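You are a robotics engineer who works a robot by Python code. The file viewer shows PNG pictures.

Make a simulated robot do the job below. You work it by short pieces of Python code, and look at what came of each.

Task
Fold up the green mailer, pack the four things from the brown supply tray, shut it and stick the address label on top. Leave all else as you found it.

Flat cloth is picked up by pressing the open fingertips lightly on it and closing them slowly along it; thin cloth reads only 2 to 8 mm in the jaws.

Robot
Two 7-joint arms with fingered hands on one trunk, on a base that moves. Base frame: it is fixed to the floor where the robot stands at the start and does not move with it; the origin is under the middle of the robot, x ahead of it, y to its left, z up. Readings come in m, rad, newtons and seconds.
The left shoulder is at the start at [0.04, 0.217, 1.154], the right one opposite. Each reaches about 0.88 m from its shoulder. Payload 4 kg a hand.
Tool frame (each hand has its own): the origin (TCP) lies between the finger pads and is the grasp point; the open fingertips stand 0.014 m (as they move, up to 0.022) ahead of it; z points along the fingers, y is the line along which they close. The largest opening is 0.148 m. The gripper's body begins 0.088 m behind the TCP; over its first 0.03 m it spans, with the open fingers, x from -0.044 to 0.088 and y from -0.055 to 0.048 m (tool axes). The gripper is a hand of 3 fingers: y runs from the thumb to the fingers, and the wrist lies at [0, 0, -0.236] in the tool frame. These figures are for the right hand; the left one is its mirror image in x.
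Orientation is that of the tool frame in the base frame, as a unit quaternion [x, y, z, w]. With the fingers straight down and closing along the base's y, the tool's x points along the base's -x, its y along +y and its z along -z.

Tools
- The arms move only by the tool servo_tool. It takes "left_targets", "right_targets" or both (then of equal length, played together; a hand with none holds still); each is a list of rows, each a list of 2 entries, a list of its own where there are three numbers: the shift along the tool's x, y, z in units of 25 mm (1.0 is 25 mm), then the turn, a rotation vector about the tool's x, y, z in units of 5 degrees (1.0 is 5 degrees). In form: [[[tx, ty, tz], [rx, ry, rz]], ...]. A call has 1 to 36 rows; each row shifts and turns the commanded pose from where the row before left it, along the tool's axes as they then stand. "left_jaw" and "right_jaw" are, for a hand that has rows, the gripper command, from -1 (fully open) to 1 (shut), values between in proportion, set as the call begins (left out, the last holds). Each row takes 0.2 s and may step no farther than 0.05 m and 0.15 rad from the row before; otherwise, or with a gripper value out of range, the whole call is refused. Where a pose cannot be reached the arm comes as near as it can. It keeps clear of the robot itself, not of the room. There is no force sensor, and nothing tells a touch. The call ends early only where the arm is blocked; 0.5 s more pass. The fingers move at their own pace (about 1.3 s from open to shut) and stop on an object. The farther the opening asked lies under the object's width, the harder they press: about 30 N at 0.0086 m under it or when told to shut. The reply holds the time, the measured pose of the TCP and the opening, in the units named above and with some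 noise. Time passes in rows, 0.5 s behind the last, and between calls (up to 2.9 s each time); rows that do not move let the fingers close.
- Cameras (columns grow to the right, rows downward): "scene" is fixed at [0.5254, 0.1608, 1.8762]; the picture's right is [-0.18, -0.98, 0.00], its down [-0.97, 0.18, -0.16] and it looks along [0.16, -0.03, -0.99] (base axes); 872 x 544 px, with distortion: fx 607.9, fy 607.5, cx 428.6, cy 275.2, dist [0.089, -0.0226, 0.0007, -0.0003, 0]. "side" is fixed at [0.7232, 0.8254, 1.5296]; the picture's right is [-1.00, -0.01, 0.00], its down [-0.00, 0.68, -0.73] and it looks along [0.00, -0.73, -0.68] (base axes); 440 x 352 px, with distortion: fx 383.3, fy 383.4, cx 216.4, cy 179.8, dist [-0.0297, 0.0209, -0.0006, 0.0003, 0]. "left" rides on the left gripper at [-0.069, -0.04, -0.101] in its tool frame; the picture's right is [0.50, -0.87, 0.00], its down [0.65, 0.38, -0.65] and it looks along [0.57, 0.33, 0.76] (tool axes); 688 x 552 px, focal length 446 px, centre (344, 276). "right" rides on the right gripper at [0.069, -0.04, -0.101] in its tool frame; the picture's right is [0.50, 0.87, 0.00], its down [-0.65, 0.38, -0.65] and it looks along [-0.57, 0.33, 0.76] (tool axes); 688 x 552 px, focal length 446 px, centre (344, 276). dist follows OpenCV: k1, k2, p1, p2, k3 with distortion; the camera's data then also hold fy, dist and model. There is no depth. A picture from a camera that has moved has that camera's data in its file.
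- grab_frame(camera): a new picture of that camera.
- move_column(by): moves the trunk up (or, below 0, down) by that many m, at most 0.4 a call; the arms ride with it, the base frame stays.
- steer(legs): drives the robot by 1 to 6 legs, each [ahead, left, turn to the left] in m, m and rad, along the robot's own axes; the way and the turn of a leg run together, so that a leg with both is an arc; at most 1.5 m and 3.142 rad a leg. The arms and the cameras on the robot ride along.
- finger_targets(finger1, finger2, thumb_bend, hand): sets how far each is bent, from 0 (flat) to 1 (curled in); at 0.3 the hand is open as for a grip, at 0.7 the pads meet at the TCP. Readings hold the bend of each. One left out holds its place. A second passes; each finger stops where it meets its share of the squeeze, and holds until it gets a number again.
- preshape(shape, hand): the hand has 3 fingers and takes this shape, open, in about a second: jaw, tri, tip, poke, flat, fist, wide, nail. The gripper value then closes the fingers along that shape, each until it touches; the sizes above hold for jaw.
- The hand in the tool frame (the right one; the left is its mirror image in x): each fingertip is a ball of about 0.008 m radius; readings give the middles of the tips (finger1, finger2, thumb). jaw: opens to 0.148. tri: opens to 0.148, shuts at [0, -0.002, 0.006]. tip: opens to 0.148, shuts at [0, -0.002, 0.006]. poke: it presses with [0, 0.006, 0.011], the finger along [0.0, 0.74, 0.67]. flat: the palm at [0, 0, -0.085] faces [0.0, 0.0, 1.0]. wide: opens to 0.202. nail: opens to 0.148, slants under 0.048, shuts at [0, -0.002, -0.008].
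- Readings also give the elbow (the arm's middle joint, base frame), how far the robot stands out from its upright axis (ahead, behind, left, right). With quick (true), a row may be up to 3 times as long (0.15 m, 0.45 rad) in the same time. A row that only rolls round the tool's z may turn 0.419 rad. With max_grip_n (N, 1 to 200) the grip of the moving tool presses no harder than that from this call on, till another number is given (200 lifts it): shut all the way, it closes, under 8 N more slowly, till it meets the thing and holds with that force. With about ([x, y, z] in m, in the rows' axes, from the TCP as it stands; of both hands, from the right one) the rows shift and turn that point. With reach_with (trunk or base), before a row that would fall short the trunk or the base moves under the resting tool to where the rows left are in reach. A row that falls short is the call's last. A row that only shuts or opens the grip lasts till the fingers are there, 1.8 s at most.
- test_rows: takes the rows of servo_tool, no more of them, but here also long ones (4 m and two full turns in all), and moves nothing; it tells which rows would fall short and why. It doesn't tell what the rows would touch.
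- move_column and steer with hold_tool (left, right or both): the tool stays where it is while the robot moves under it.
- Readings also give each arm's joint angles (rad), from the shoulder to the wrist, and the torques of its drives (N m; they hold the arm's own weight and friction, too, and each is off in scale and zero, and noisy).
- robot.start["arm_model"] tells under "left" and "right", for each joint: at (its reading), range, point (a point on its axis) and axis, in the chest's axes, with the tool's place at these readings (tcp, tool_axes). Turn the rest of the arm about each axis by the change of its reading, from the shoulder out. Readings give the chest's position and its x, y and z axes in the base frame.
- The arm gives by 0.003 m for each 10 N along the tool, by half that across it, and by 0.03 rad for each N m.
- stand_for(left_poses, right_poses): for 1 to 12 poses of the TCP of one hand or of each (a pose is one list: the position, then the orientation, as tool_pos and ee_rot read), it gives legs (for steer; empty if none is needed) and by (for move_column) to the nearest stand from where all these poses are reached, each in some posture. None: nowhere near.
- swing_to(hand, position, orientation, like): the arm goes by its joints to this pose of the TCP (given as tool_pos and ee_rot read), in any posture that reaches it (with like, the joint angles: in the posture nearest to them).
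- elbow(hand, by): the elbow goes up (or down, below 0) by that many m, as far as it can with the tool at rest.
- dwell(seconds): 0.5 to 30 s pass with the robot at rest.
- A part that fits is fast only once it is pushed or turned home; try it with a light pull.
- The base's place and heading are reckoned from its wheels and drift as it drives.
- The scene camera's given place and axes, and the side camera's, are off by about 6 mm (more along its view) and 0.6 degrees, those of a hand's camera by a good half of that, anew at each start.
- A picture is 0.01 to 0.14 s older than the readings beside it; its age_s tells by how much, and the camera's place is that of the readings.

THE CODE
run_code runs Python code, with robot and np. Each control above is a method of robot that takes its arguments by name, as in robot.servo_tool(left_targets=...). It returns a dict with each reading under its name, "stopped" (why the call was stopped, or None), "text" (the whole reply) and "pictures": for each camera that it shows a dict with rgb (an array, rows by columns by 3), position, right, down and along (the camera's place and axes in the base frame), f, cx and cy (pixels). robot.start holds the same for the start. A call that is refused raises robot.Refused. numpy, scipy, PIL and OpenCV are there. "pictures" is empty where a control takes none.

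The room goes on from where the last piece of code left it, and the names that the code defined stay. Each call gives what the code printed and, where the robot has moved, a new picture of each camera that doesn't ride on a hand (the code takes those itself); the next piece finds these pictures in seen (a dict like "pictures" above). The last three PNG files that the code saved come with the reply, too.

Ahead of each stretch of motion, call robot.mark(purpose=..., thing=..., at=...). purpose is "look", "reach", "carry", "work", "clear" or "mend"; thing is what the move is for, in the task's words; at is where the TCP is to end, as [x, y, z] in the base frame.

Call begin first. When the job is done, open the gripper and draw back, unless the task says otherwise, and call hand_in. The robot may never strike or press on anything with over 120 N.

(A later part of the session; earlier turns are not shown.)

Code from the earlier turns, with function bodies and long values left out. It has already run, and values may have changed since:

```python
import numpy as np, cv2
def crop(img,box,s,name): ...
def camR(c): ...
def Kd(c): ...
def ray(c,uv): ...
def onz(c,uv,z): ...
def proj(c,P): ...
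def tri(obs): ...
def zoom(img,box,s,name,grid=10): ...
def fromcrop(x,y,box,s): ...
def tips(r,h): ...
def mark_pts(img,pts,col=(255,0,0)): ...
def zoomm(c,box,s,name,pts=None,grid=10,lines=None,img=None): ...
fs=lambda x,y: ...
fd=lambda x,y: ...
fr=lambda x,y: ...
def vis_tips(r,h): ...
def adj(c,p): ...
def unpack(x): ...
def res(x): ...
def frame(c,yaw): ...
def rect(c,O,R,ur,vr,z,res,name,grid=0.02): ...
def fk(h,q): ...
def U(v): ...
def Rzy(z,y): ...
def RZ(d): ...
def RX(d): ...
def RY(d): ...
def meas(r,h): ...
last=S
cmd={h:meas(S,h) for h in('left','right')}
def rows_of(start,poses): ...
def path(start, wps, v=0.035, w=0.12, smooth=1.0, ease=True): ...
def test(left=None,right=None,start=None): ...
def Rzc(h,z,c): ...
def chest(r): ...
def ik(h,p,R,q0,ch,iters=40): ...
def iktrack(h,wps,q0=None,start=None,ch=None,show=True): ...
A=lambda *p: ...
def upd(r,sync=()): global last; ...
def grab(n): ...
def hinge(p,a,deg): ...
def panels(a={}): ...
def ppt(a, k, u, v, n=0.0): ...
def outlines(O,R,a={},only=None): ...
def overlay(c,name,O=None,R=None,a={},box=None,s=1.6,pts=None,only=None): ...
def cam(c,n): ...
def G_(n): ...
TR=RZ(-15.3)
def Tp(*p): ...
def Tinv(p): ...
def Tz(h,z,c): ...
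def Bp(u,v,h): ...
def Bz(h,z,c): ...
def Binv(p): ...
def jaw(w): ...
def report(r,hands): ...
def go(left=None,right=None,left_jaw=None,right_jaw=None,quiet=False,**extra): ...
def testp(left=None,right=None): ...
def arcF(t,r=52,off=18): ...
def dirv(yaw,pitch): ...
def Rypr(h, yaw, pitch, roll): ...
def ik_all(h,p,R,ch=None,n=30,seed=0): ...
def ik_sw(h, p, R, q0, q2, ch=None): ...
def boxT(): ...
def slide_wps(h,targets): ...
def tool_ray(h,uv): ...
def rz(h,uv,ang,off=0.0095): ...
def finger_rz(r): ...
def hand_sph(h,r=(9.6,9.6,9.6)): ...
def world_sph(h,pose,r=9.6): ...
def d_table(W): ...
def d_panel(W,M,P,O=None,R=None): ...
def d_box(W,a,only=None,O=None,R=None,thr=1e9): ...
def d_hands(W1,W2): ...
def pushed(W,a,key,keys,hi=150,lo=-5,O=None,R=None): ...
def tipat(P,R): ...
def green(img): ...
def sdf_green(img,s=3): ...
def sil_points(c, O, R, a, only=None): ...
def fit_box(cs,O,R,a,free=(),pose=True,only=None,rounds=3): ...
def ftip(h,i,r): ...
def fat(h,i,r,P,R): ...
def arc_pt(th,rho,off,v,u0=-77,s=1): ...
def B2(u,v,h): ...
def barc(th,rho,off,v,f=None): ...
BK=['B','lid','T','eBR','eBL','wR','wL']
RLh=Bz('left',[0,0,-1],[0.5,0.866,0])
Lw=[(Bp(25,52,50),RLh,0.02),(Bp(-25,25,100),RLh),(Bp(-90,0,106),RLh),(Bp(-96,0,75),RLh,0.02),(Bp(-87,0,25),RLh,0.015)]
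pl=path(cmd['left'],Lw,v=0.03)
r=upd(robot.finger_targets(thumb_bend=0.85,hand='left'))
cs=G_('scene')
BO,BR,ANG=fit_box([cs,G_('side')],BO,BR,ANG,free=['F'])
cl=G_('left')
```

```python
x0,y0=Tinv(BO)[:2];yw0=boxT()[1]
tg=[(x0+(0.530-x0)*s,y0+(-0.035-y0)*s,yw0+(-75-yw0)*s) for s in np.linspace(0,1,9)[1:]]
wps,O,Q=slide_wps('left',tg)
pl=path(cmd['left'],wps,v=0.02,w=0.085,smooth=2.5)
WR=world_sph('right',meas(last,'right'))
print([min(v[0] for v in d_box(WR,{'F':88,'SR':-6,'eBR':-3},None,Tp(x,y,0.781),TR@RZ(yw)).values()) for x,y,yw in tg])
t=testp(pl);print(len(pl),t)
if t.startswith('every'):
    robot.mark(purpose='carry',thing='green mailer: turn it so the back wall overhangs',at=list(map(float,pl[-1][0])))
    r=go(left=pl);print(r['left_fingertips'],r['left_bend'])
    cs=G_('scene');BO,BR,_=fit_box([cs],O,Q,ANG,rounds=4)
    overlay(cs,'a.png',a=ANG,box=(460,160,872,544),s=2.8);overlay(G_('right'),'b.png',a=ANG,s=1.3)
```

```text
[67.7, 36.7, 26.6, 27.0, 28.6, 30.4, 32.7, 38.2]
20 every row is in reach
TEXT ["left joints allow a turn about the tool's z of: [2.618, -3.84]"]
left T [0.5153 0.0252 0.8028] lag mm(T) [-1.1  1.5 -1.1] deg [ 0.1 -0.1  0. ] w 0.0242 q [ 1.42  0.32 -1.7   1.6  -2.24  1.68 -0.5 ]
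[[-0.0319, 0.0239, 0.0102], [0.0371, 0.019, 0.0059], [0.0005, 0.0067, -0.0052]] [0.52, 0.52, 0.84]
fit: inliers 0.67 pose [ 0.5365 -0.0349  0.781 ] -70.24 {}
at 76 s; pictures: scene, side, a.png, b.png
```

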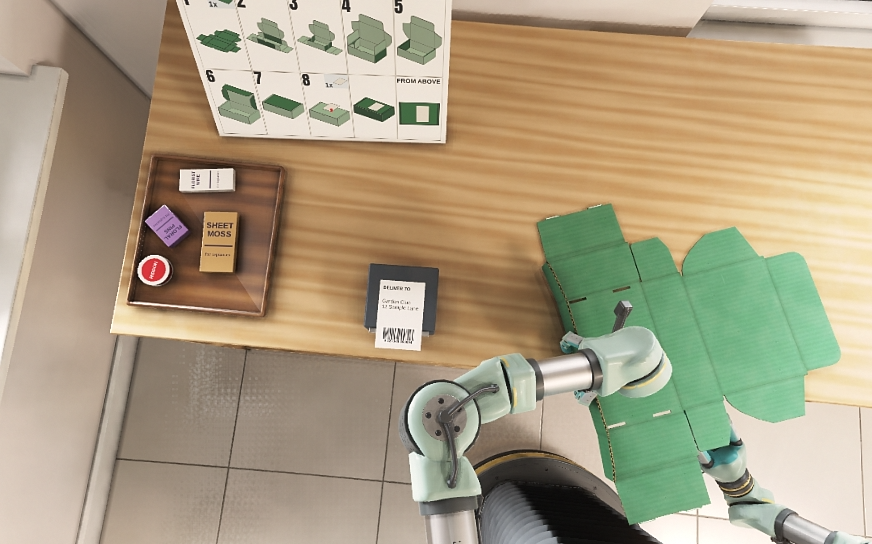

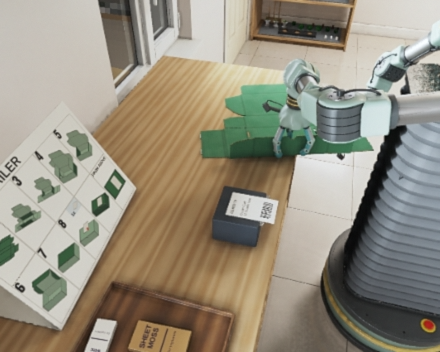

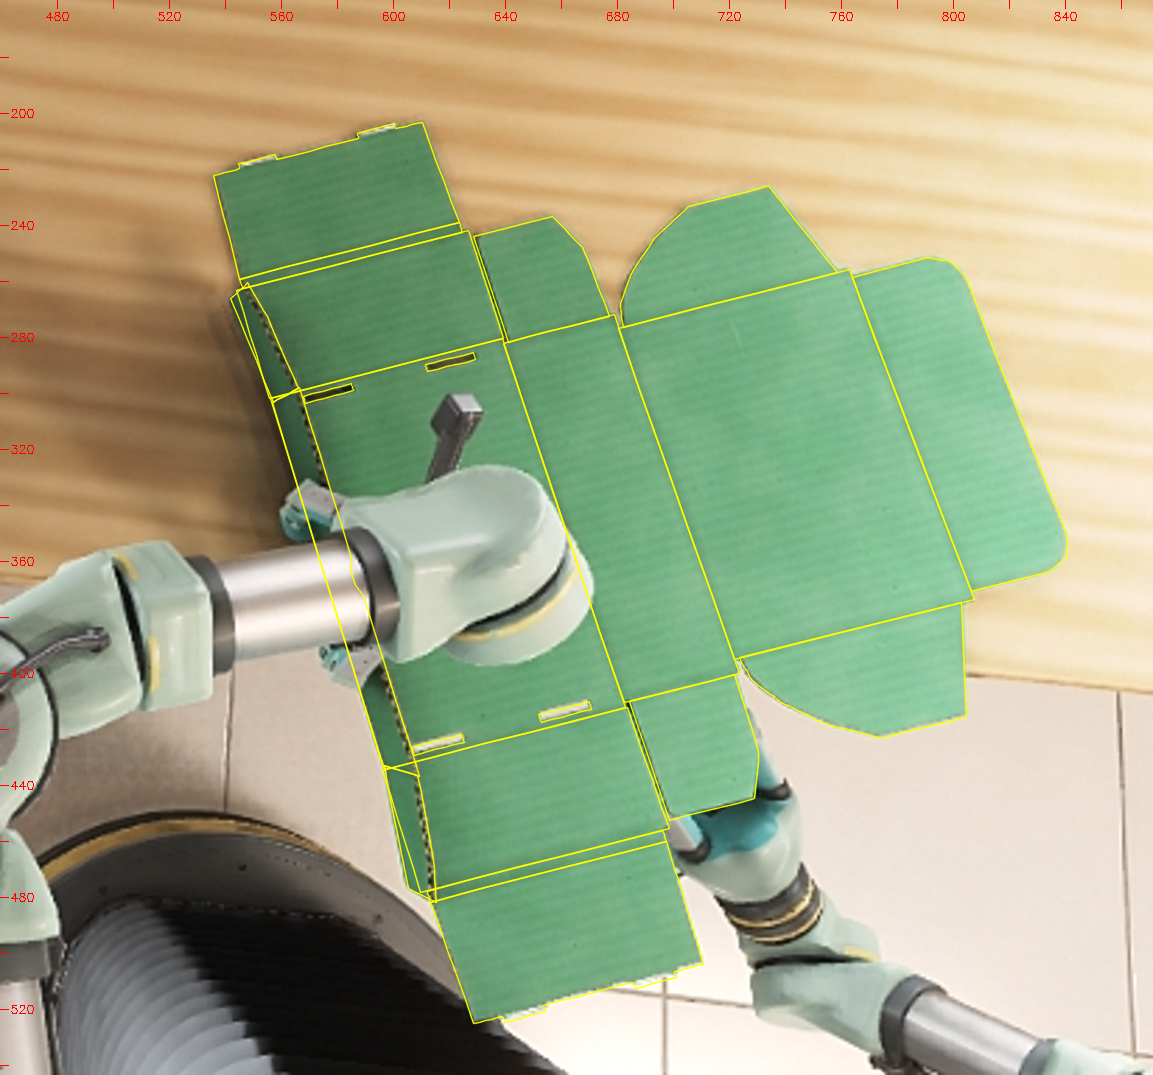

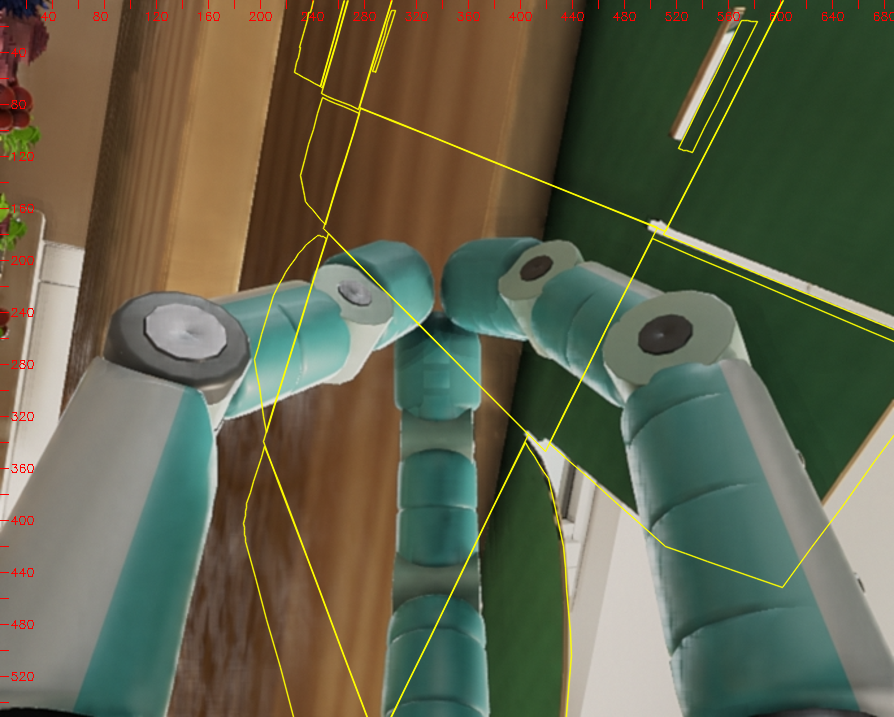

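```python
wps,O,Q=slide_wps('left',[(0.533,-0.035,-73.5),(0.530,-0.035,-77)])
r=go(left=path(cmd['left'],wps,v=0.01,w=0.04,smooth=1.5))
cs=G_('scene');BO,BR,_=fit_box([cs],O,Q,ANG)
r=upd(robot.finger_targets(thumb_bend=0.3,hand='left'));print(r['left_fingertips'],r['left_bend'])
cs=G_('scene');BO,BR,ANG=fit_box([cs],BO,BR,ANG,free=['F'])
print(Binv(tips(r,'left')),Binv(meas(r,'left')[0]))
overlay(cs,'a.png',a=ANG,box=(460,160,872,544),s=2.8)
```

```text
TEXT ["left joints allow a turn about the tool's z of: [2.443, -4.014]"]
left T [0.5166 0.0245 0.8042] lag mm(T) [-0.3 -1.   0.3] deg [ 0.2 -0.1  0.2] w 0.0238 q [ 1.43  0.31 -1.72  1.59 -2.22  1.66 -0.61]
fit: inliers 0.62 pose [ 0.5308 -0.0361  0.781 ] -76.98 {}
[[-0.0301, 0.0189, 0.0097], [0.0362, 0.0209, 0.0058], [-0.0003, -0.0459, 0.0117]] [0.54, 0.52, 0.59]
fit: inliers 0.65 pose [ 0.5307 -0.0438  0.781 ] -77.57 {'F': 82.6}
[[-86.7449  31.9621  14.4688]
 [-92.8316 -34.0869  18.3917]
 [-23.9234  -1.7939  12.2166]] [-69.7067   0.7491  24.1   ]
at 79 s; pictures: scene, side, a.png
```

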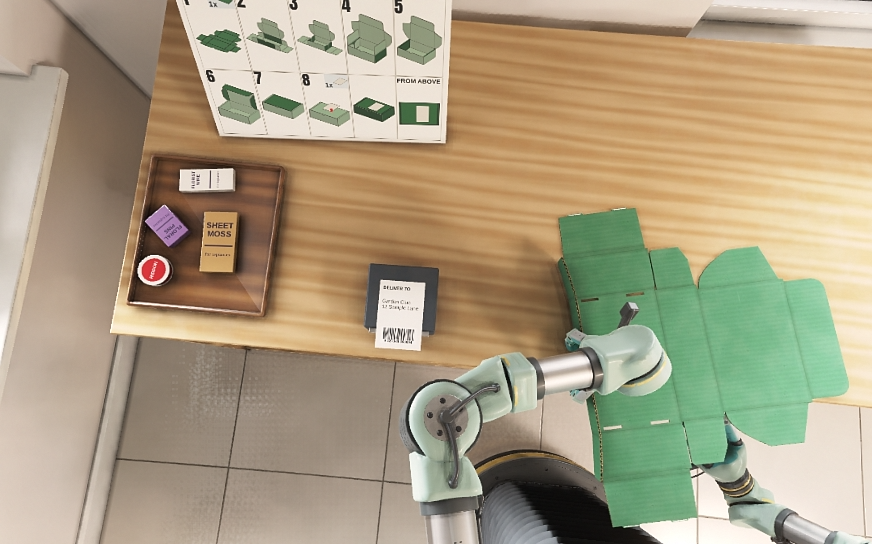

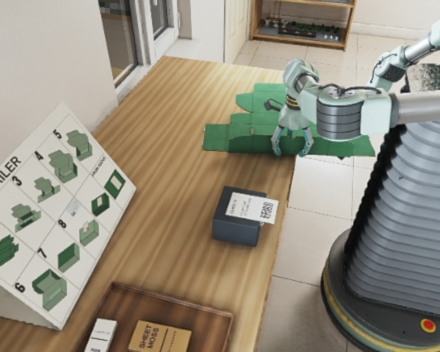

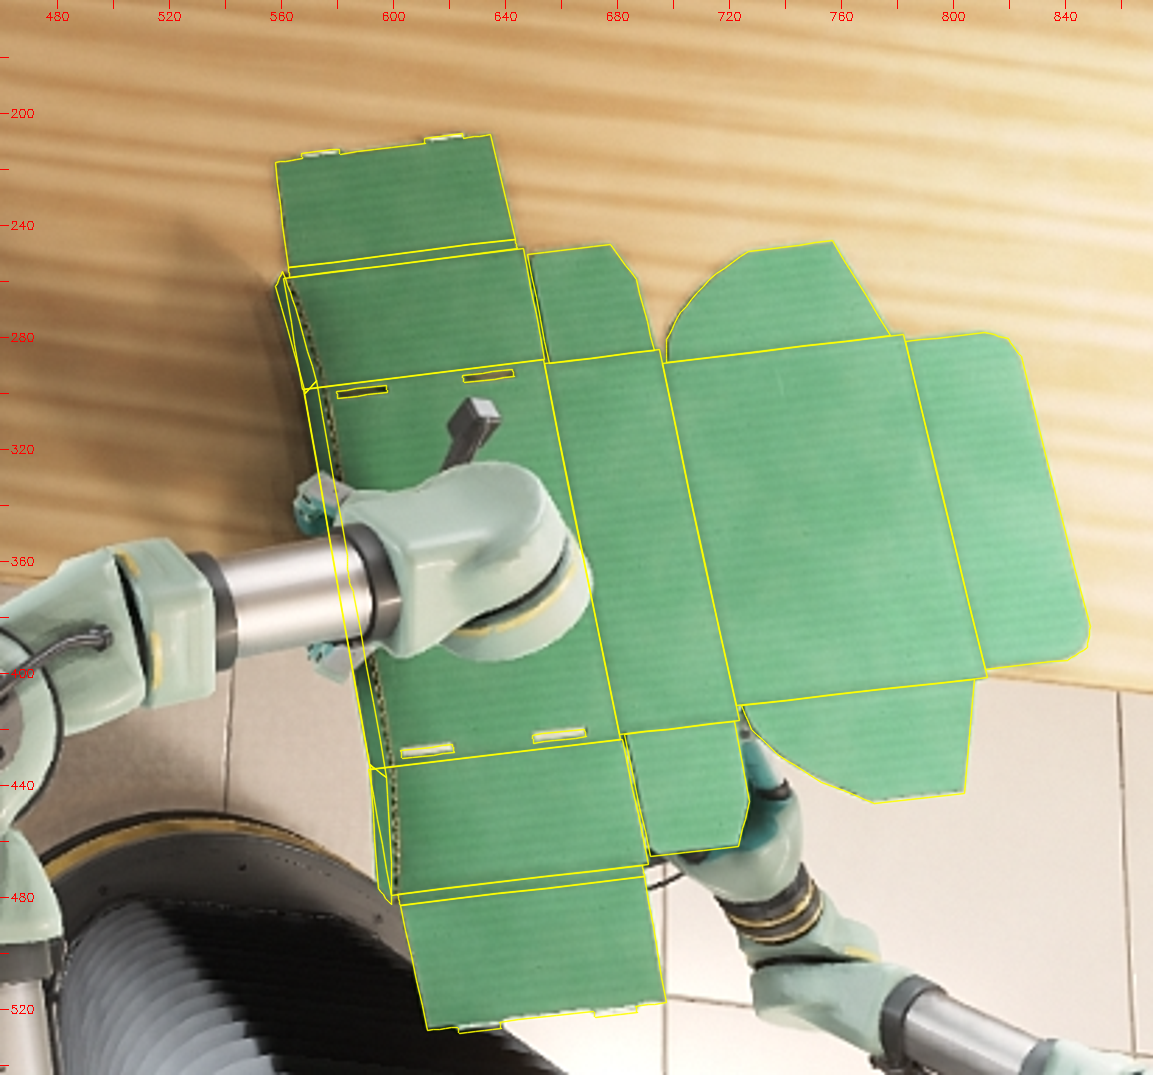

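```python
def Lhold(tilt): # tilt>0: hand leans toward the front (-u)
    return BR@RY(-tilt)@Rzc('left',[0,0,-1],[0.5,0.866,0])
pl=path(cmd['left'],[(Bp(-69,0,16.5),Lhold(-4))],v=0.004,w=0.04)
robot.mark(purpose='reach',thing='green mailer: hold the floor',at=list(map(float,pl[-1][0])))
t0=np.array(last['left_joint torques'])
r=go(left=pl);print(r['left_fingertips'],r['left_bend'],np.array(r['left_joint torques'])-t0);print(Binv(tips(r,'left')))
cs=G_('scene');BO,BR,ANG=fit_box([cs],BO,BR,ANG,free=['F'])
plan=[(-12,58,-90,38,20,235),(5,58,-90,38,20,235),(25,58,-86,41,15,226),(45,58,-76,45,4,210),(65,58,-60,50,-7,190),(85,58,-42,54,-17,172),(105,57,-26,56,-26,160),(125,56,-14,56,-35,150),(146,55,-8,56,-42,145)]
bw=[tipat(barc(t,rho,17,v,Bp),TR@Rypr('right',y,p,ro)) for t,rho,v,y,p,ro in plan]
WL=world_sph('left',meas(r,'left'),(40,40,82))
for pl_,ps in zip(plan,bw):
    W=world_sph('right',ps);pa=pushed(W,{},'B',BK,hi=170,lo=-20)
    print(pl_[0],d_table(W),pa,d_box(W,{'B':pa[0] if pa else 0,'F':80},thr=6),d_box(WL,{'B':pl_[0]},BK,thr=30))
print(testp(None,path(cmd['right'],bw,v=0.013,w=0.1)))
```

```text
TEXT ["left joints allow a turn about the tool's z of: [2.618, -4.014]"]
left T [0.5161 0.0234 0.7977] lag mm(T) [ 0.2 -0.2  0.2] deg [-0.3 -0.2 -0.3] w 0.1003 q [ 1.43  0.27 -1.75  1.55 -2.23  1.7  -0.56]
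[[-0.0295, 0.0179, 0.0092], [0.0362, 0.0209, 0.0058], [0.0005, -0.0927, 0.0022]] [0.54, 0.52, 0.27] [-1.25 -0.5  -1.36 -0.46  0.05  0.08  0.  ]
[[-87.0536  29.8224   8.7306]
 [-90.2223 -35.8676  12.171 ]
 [ 23.5864  -0.8393   8.5651]]
fit: inliers 0.61 pose [ 0.535  -0.0551  0.781 ] -77.42 {'F': 98.9}
-12 (4.8, 'f2d') (-5.0, 'wR', 'f2m') {'B': (4.2, 'f2d'), 'lid': (1.8, 'f2m'), 'wR': (0.2, 'f2m')} {}
5 (3.5, 'f2d') (5.0, 'lid', 'f2d') {'B': (0.6, 'f1d'), 'lid': (0.5, 'f2d'), 'eBR': (0.6, 'f1d'), 'wR': (1.3, 'f2m')} {}
25 (-0.5, 'thd') (27.0, 'B', 'f1d') {'B': (0.1, 'f1d'), 'lid': (5.7, 'f2d'), 'eBR': (0.4, 'f1m')} {}
45 (0.5, 'thm') (48.0, 'B', 'f1d') {'B': (0.7, 'f1d'), 'eBR': (1.1, 'f1m')} {}
65 (15.1, 'thm') (65.0, 'B', 'f1d') {'B': (0.3, 'f1d'), 'lid': (2.8, 'f2d'), 'eBR': (5.2, 'f1m')} {}
85 (31.2, 'cam') (84.0, 'B', 'f2d') {'B': (0.4, 'f1d'), 'lid': (1.6, 'f2d')} {}
105 (26.1, 'cam') (104.0, 'B', 'f1d') {'B': (0.5, 'f1d'), 'lid': (2.7, 'f2d')} {'T': (15.8, 'wrist')}
125 (39.4, 'f1d') (124.0, 'B', 'f1d') {'B': (0.3, 'f1d'), 'lid': (4.2, 'f2d')} {'lid': (-15.1, 'wrist'), 'T': (-43.2, 'wrist'), 'wL': (21.2, 'cam')}
146 (29.4, 'f1d') (146.0, 'B', 'f1d') {'B': (0.4, 'f1d')} {'B': (11.0, 'thm'), 'lid': (-13.6, 'palm'), 'T': (-9.6, 'palm')}
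every row is in reach
at 80 s; pictures: scene, side
```

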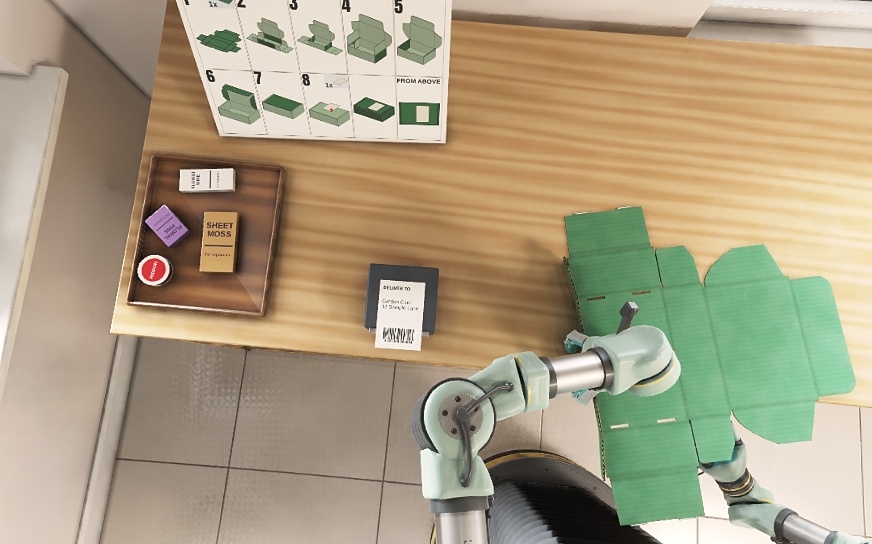

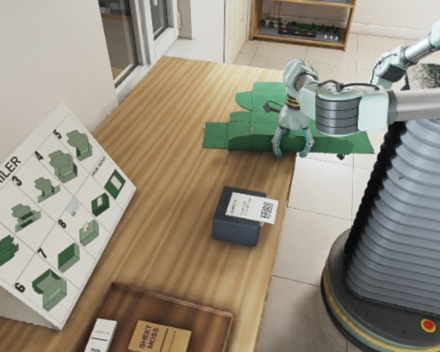

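```python
ANG={'F':82,'eFL':-6,'eFR':-6}
cs=G_('scene');BO,BR,_=fit_box([cs],BO,BR,ANG,only=['lid','T','wL','wR','eBL','eBR','iL','SL','iR','SR'])
overlay(cs,'a.png',a=ANG,box=(460,160,872,544),s=2.8);overlay(G_('left'),'b.png',a=ANG,s=1.3);overlay(G_('right'),'c.png',a=ANG,s=1.3)
print(Binv(tips(last,'left')))
```

```text
fit: inliers 0.72 pose [ 0.535  -0.0551  0.781 ] -77.44 {}
[[ -98.9707   28.303     8.7306]
 [-102.2919  -37.3794   12.171 ]
 [  11.5978   -2.6154    8.5651]]
at 80 s; pictures: a.png, b.png, c.png
```

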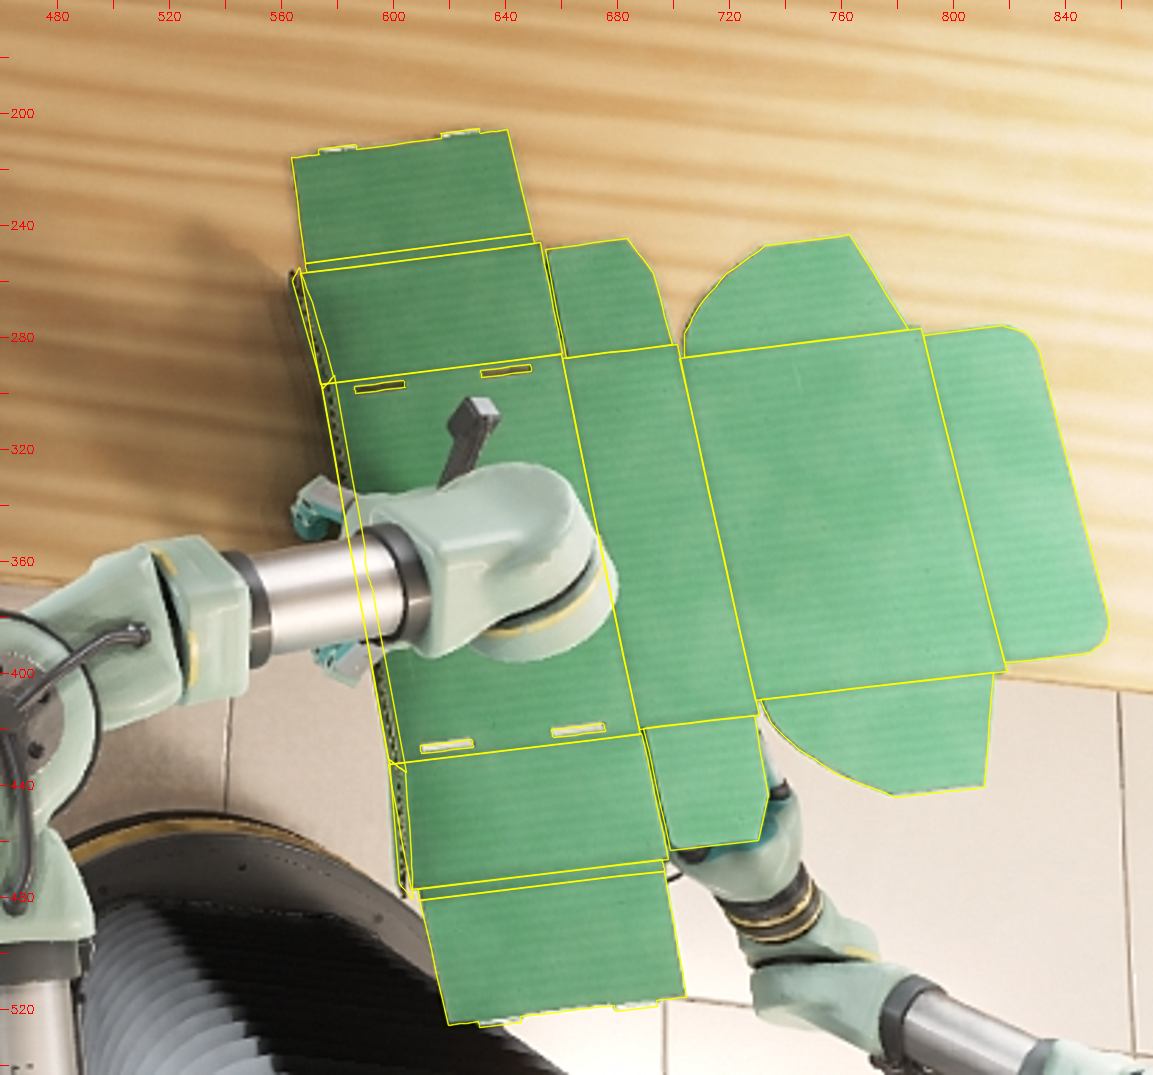

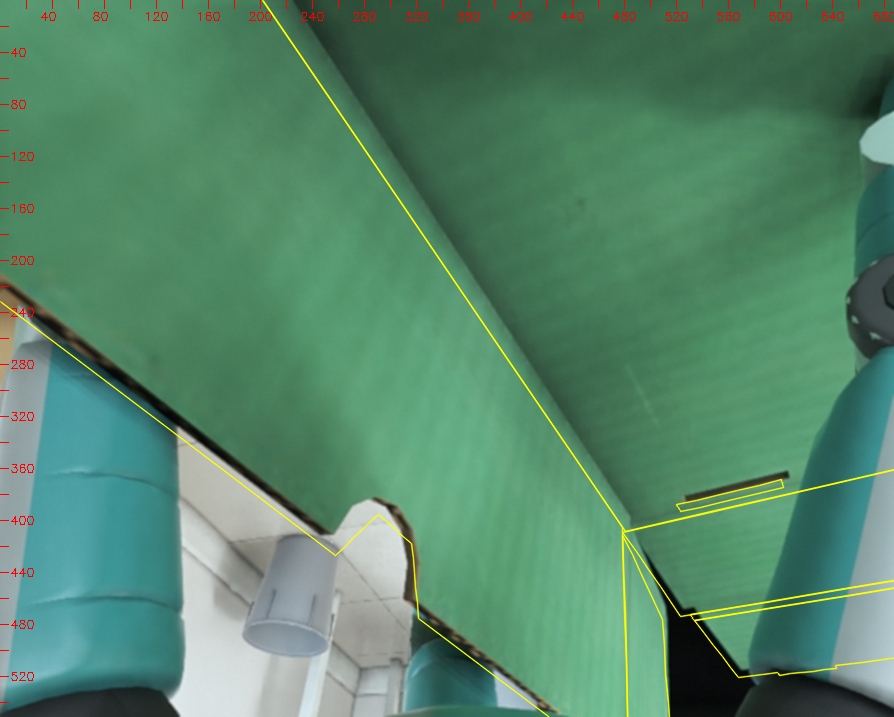

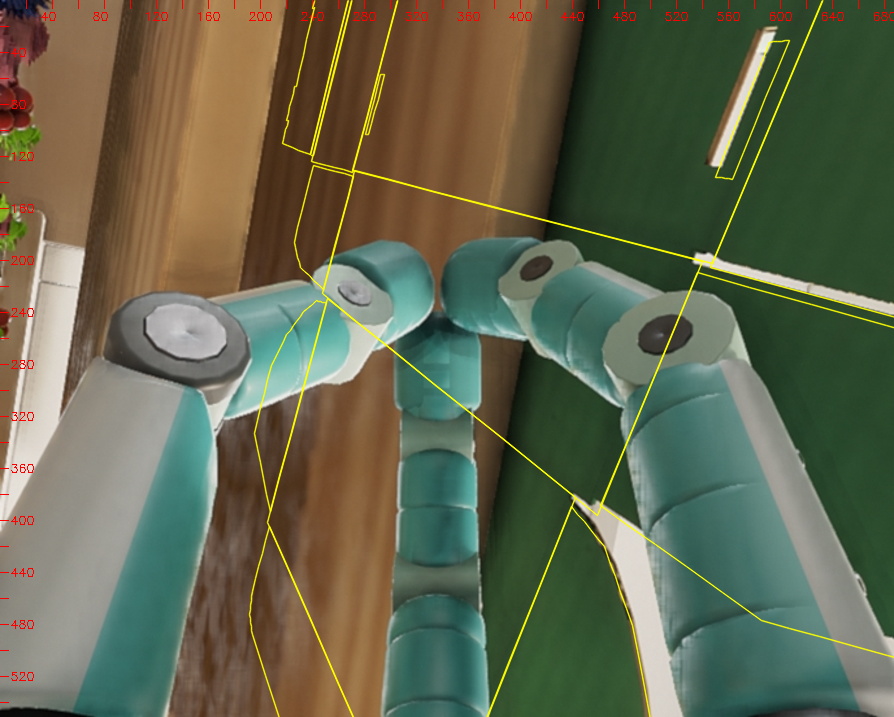

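```python
plan=[(-12,58,-93,38,20,235),(5,58,-93,38,20,235),(25,58,-92,41,14,226),(45,58,-82,45,2,210),(65,58,-62,50,-8,190),(85,58,-42,54,-17,172),(105,57,-26,56,-26,160),(125,56,-14,56,-35,150),(146,55,-8,56,-42,145)]
bw=[tipat(barc(t,rho,17,v,Bp),TR@Rypr('right',y,p,ro)) for t,rho,v,y,p,ro in plan]
pr=path(cmd['right'],bw[:4],v=0.012,w=0.1)
t=testp(None,pr);print(len(pr),t,[d_table(world_sph('right',p))[0] for p in pr])
if t.startswith('every'):
    robot.mark(purpose='work',thing='green mailer: fold the back wall up',at=list(map(float,bw[6][0])))
    r=go(right=pr);report(r,['left']);print(r['left_fingertips'],Binv(tips(r,'left')))
    cs=G_('scene');BO,BR,ANG=fit_box([cs,G_('side')],BO,BR,{**ANG,'B':45,'lid':-5},free=['B','lid','eBR'])
    overlay(cs,'a.png',a=ANG,box=(460,160,872,544),s=2.8);overlay(G_('side'),'b.png',a=ANG,box=(180,40,400,200),s=5)
```

```text
11 every row is in reach [17.9, 14.0, 10.1, 7.4, 6.5, 6.1, 5.2, 4.6, 4.9, 5.5, 5.9]
TEXT ["right joints allow a turn about the tool's z of: [4.363, -3.84]"]
right T [ 0.4775 -0.2056  0.8084] lag mm(T) [-1.2 -1.1 -0.1] deg [ 0.3  0.2 -0.1] w 0.0019 q [ 0.86  1.02 -1.92  1.8   1.04  1.01 -1.15]
left T [0.5158 0.023  0.8006] lag mm(T) [-0.1 -0.6  3.1] deg [-1.5 -0.3 -0.1] w 0.1062 q [ 1.43  0.28 -1.74  1.56 -2.22  1.69 -0.56]
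[[-0.0295, 0.0179, 0.0092], [0.0362, 0.0209, 0.0058], [0.0001, -0.0993, -0.0018]] [[ -98.6082   27.815    11.1626]
 [-101.7318  -37.8684   14.7665]
 [  18.8368   -2.2721   17.0299]]
fit: inliers 0.41 pose [ 0.5372 -0.0588  0.781 ] -77.15 {'B': 35.5, 'lid': 1.5, 'eBR': 8.5}
at 83 s; pictures: scene, side, a.png, b.png
```

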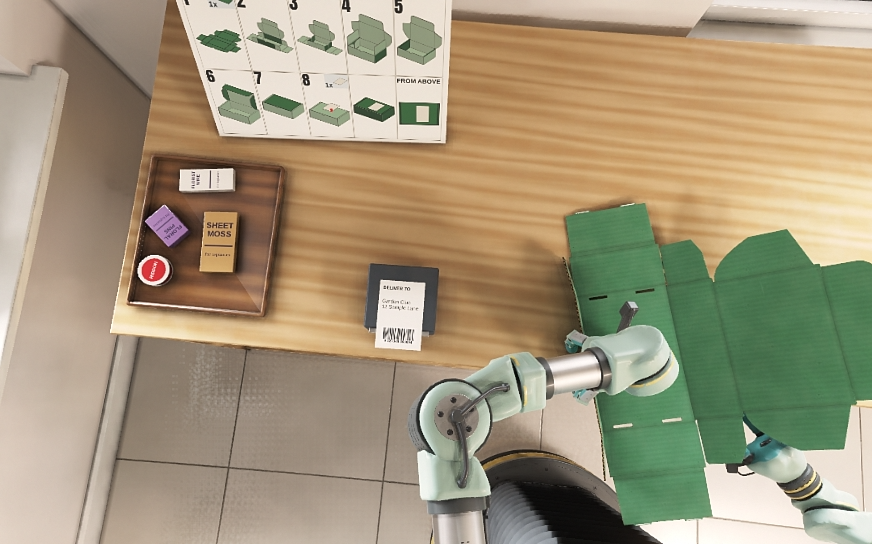

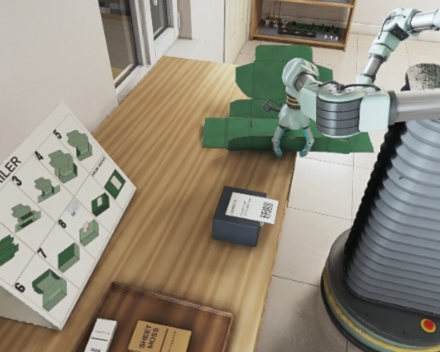

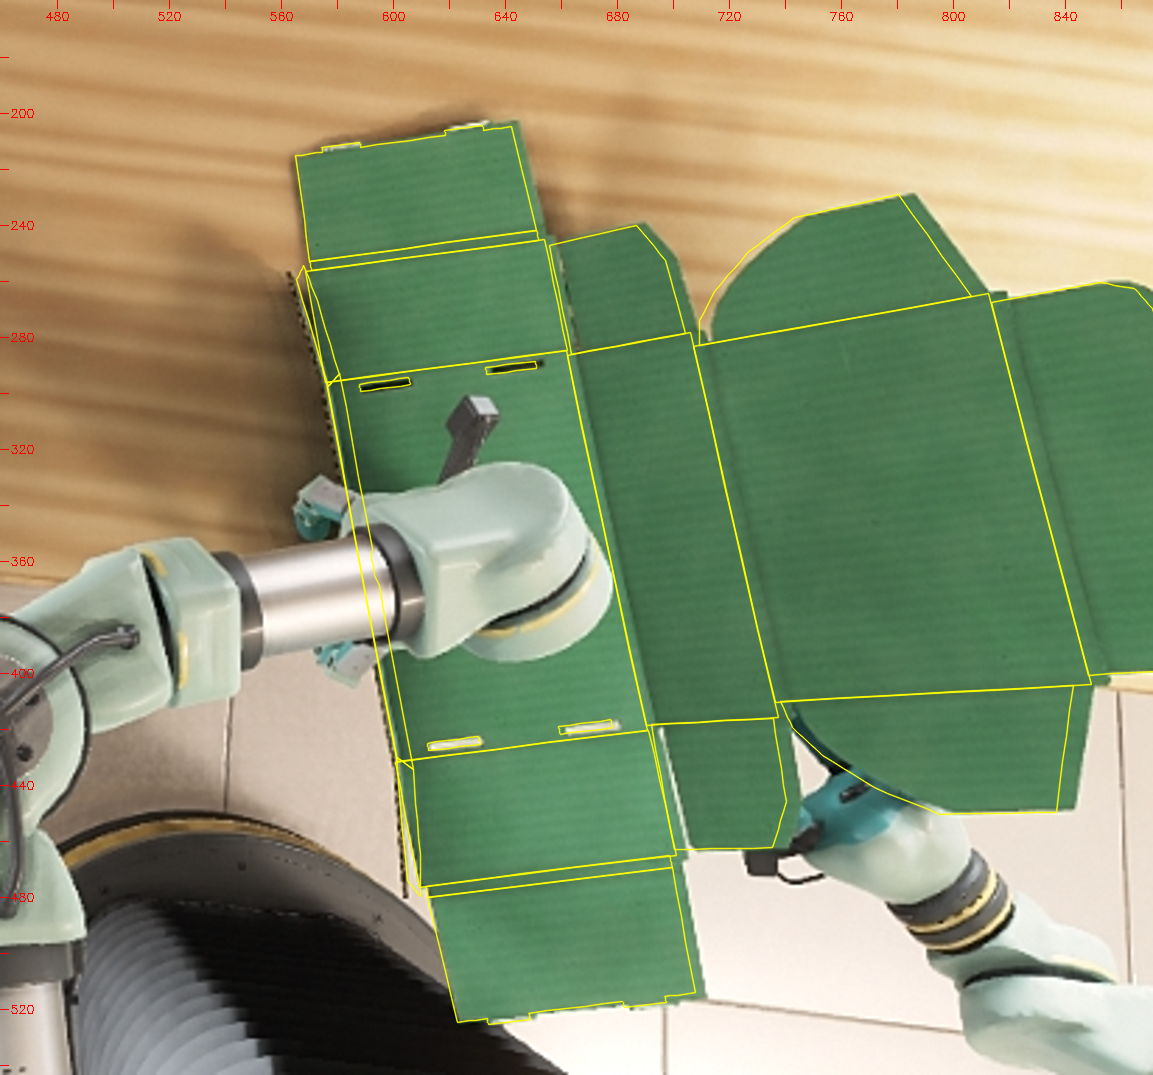

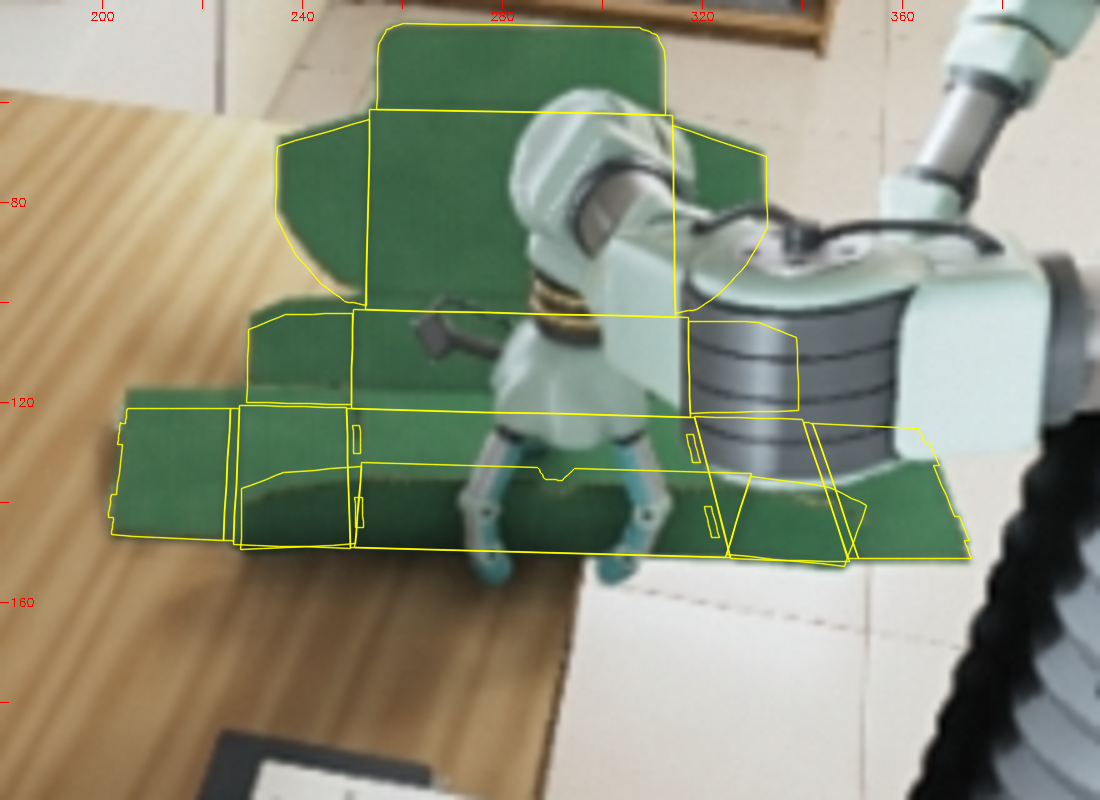

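```python
BO,BR=Tp(0.535,-0.0551,0.781),TR@RZ(-77.44)
sh=lambda ps,d:(ps[0]+BR@np.array([-d/1000,0,0]),ps[1])
pr=path(cmd['right'],[sh(bw[4],2),sh(bw[5],7),sh(bw[6],9)],v=0.012,w=0.1)
t=testp(None,pr);print(len(pr),t,[d_table(world_sph('right',p))[0] for p in pr])
if t.startswith('every'):
    r=go(right=pr);report(r,['left']);print(r['left_fingertips'],Binv(tips(r,'left')),r['right_joint torques'],r['right_fingertips'])
    cs=G_('scene');BO,BR,ANG=fit_box([cs,G_('side')],BO+BR@np.array([-.008,0,0]),BR,{**ANG,'B':102,'lid':0,'eBR':0},free=['B','lid','eBR'],rounds=4)
    overlay(cs,'a.png',a=ANG,box=(460,160,872,544),s=2.8);overlay(G_('side'),'b.png',a=ANG,box=(180,20,400,200),s=5)
```

```text
12 every row is in reach [5.7, 5.4, 5.7, 10.2, 17.8, 25.4, 33.0, 37.8, 30.0, 25.4, 25.3, 27.0]
TEXT ["right joints allow a turn about the tool's z of: [6.109, -0.873]"]
right T [ 0.5207 -0.1339  0.8425] lag mm(T) [-0.8 -0.3  0.5] deg [ 0.3 -0.1 -0.4] w 0.0025 q [ 1.48  0.9  -2.22  2.    2.12  0.33 -2.38]
left T [0.5151 0.0243 0.7982] lag mm(T) [-0.7  0.7  0.7] deg [ 0.2  0.2 -0.3] w 0.1037 q [ 1.43  0.26 -1.76  1.54 -2.22  1.7  -0.57]
[[-0.0315, 0.0178, 0.0092], [0.036, 0.0214, 0.0057], [-0.0003, -0.0959, -0.001]] [[ -99.9861   29.5205    9.2756]
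 [-103.867   -37.9422   13.172 ]
 [  13.899    -2.6041   11.1082]] [13.47, -0.87, 6.67, 3.08, -0.07, 0.35, -0.02] [[0.0107, 0.0047, 0.0069], [-0.0017, 0.0049, 0.0066], [-0.0001, -0.0102, 0.0056]]
fit: inliers 0.61 pose [ 0.5351 -0.0379  0.781 ] -79.98 {'B': 91.8, 'lid': 0.0, 'eBR': 0.4}
at 87 s; pictures: scene, side, a.png, b.png
```

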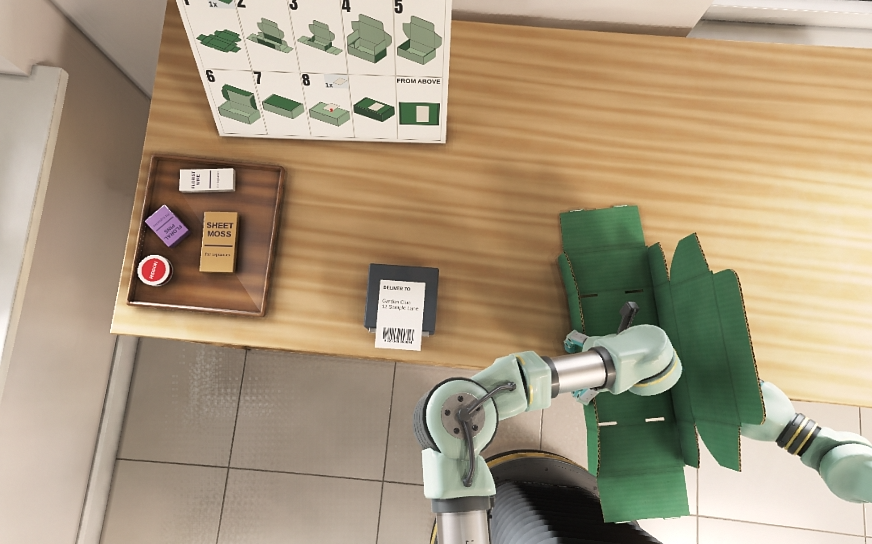

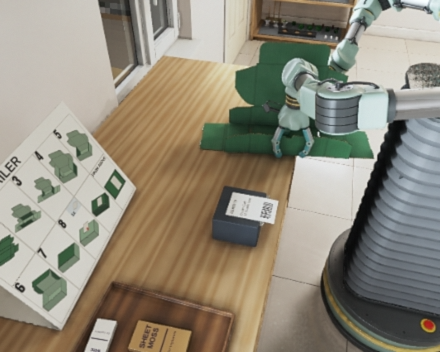

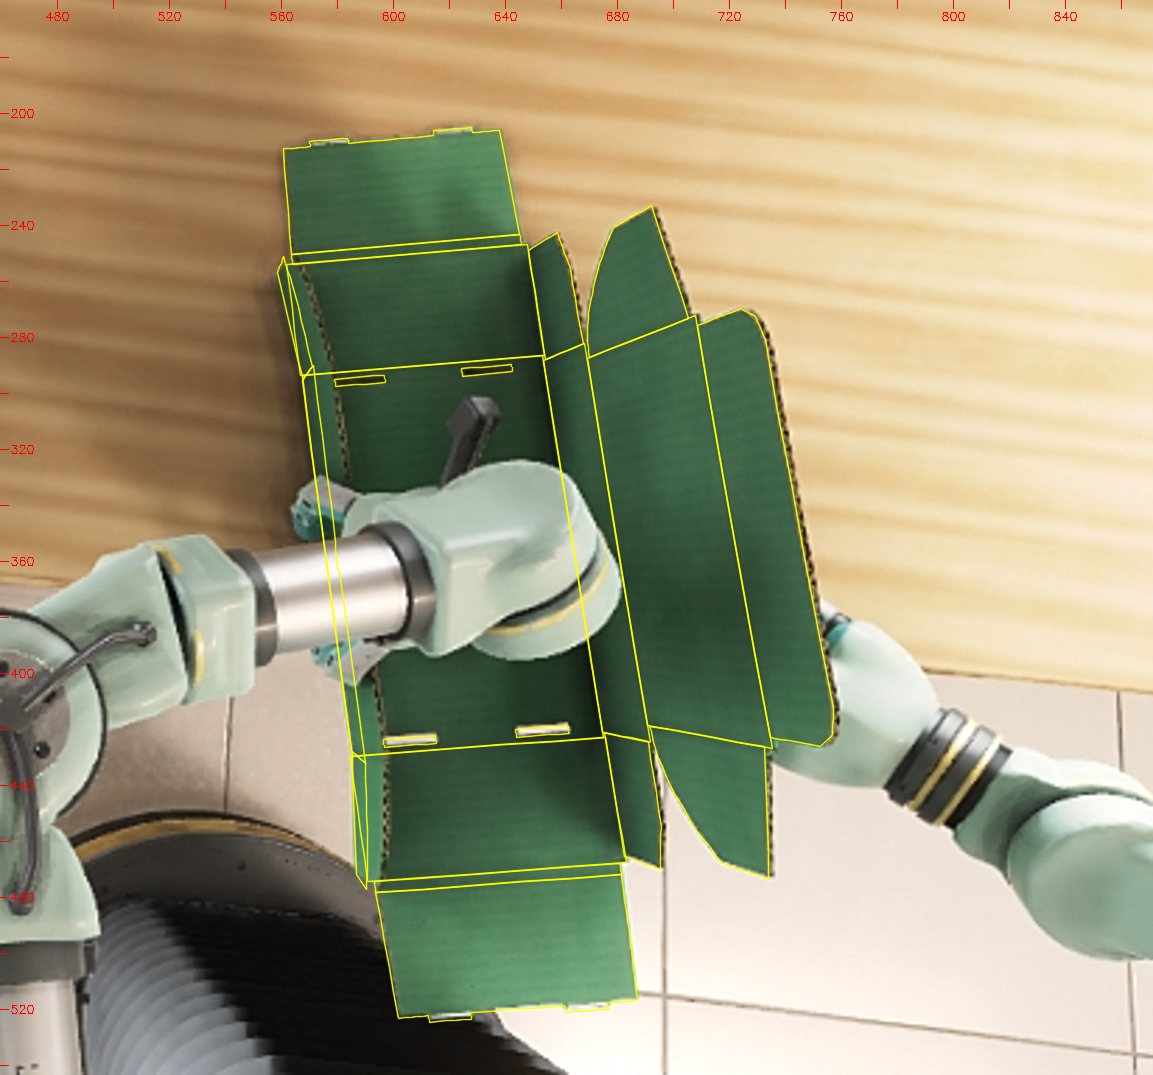

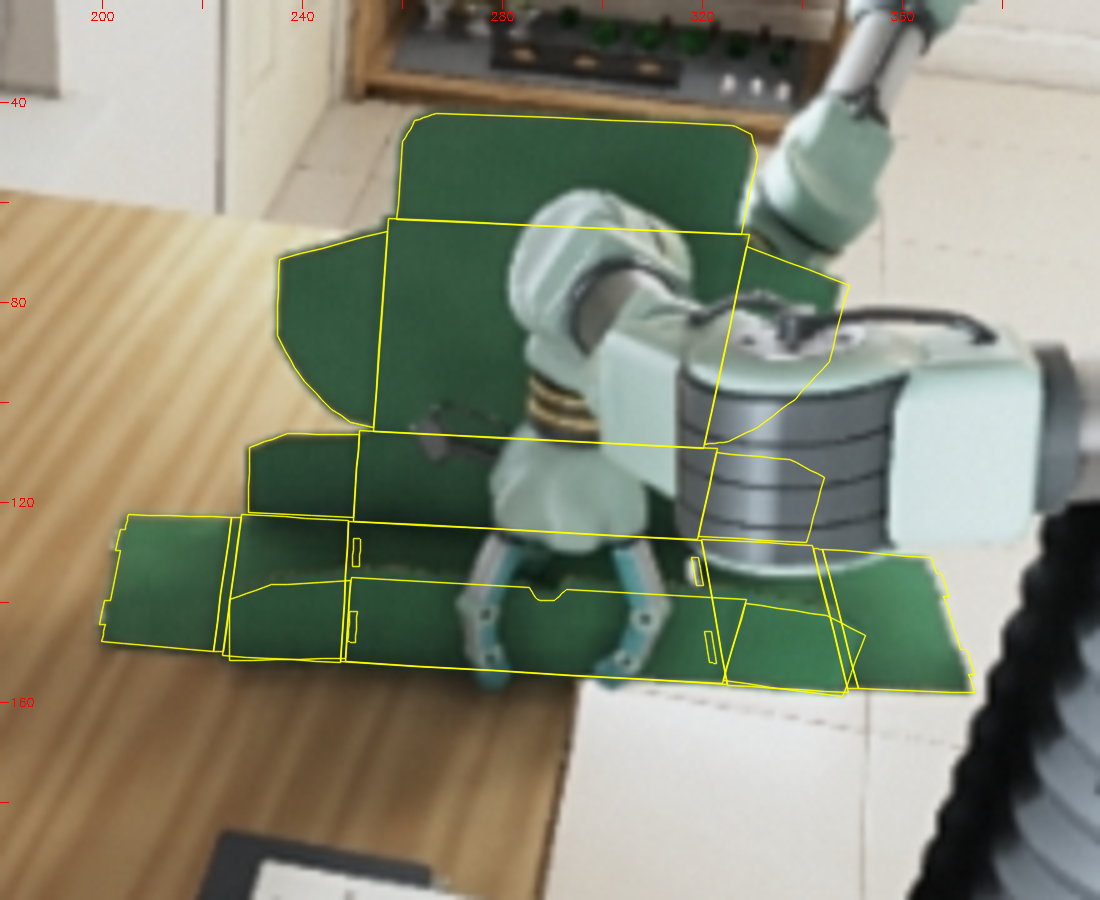

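```python
pL,RL0=cmd['left'];piv=tips(last,'left')[:2].mean(0);print(Binv(piv))
def Ltilt(d,up=0.003):
    D=BR@RY(-d)@BR.T;return (piv+D@(pL-piv)+[0,0,up*min(1,d/20)],D@RL0)
for d,th,rt in((14,112,82),(14,112,30),(30,128,30),(46,146,30),(52,146,30),(56,146,30)):
    W=world_sph('left',Ltilt(d),(38,42,rt));print(d,th,d_table(W),d_box(W,{'B':th,'F':92},thr=12))
plan=[(112,57,-22,56,-28,158),(128,56,-12,56,-36,150),(148,55,-8,56,-42,145)]
bw2=[tipat(barc(t,rho,17,v,Bp),TR@Rypr('right',y,p,ro)) for t,rho,v,y,p,ro in plan]
print([pushed(world_sph('right',p),{},'B',BK,hi=170) for p in [cmd['right']]+bw2])
print(testp([Ltilt(14),Ltilt(32),Ltilt(52)],bw2))
```

```text
[-84.7561 -11.8417  11.2238]
14 112 (6.4, 'f1d') {'floor': (5.6, 'f2d'), 'F': (-3.4, 'f2d')}
14 112 (6.4, 'f1d') {'floor': (5.6, 'f2d'), 'F': (-3.4, 'f2d')}
30 128 (7.1, 'f1d') {'floor': (6.3, 'f1d'), 'F': (-3.3, 'f2d'), 'T': (8.9, 'wrist')}
46 146 (7.0, 'f1d') {'floor': (6.2, 'f1d'), 'F': (-3.1, 'f2d'), 'lid': (-10.0, 'thm'), 'T': (-16.0, 'palm')}
52 146 (6.9, 'f1d') {'floor': (6.2, 'f1d'), 'F': (-3.1, 'f2d'), 'lid': (-10.0, 'thp'), 'T': (-16.2, 'cam')}
56 146 (6.9, 'f1d') {'floor': (6.1, 'f1d'), 'F': (-3.0, 'f2d'), 'lid': (-10.0, 'thp'), 'T': (-8.7, 'cam')}
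[(96.0, 'B', 'f2d'), (111.0, 'B', 'f1d'), (127.0, 'B', 'f1d'), (148.0, 'B', 'f1d')]
every row is in reach
at 87 s; pictures: scene, side
```

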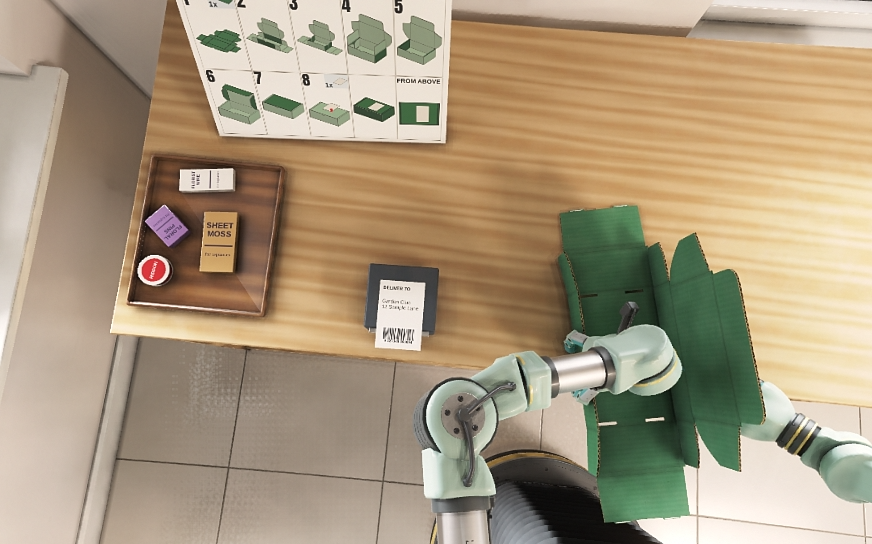

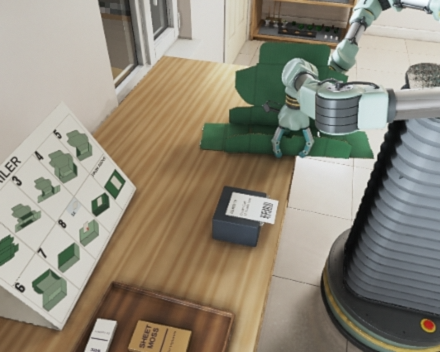

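```python
robot.mark(purpose='work',thing='green mailer: crease the back wall over',at=list(map(float,bw2[-1][0])))
pl=path(cmd['left'],[Ltilt(14)],w=0.09);pr=path(cmd['right'],bw2[:1],v=0.006)
r=go(pl,pr,quiet=True)
r=upd(robot.finger_targets(thumb_bend=0.6,hand='left'));print(r['left_fingertips'],Binv(tips(r,'left')))
cs=G_('scene');O,Q,a_=fit_box([cs,G_('side')],BO,BR,{**ANG,'B':110},free=['B','lid'])
overlay(cs,'a.png',O,Q,a=a_,box=(460,160,872,544),s=2.4);overlay(G_('side'),'b.png',O,Q,a=a_,box=(180,20,400,200),s=4)
```

```text
TEXT ["left joints allow a turn about the tool's z of: [2.618, -4.014]", "right joints allow a turn about the tool's z of: [6.109, -0.698]"]
[[-0.0309, 0.0188, 0.0096], [0.034, 0.0212, 0.0071], [-0.001, -0.0372, 0.0111]] [[-85.6134  20.9947  10.8621]
 [-85.9983 -43.9358  13.673 ]
 [-29.0775  -6.746   19.0114]]
fit: inliers 0.51 pose [ 0.5333 -0.0378  0.781 ] -80.11 {'B': 107.2, 'lid': -0.3}
at 90 s; pictures: scene, side, a.png, b.png
```

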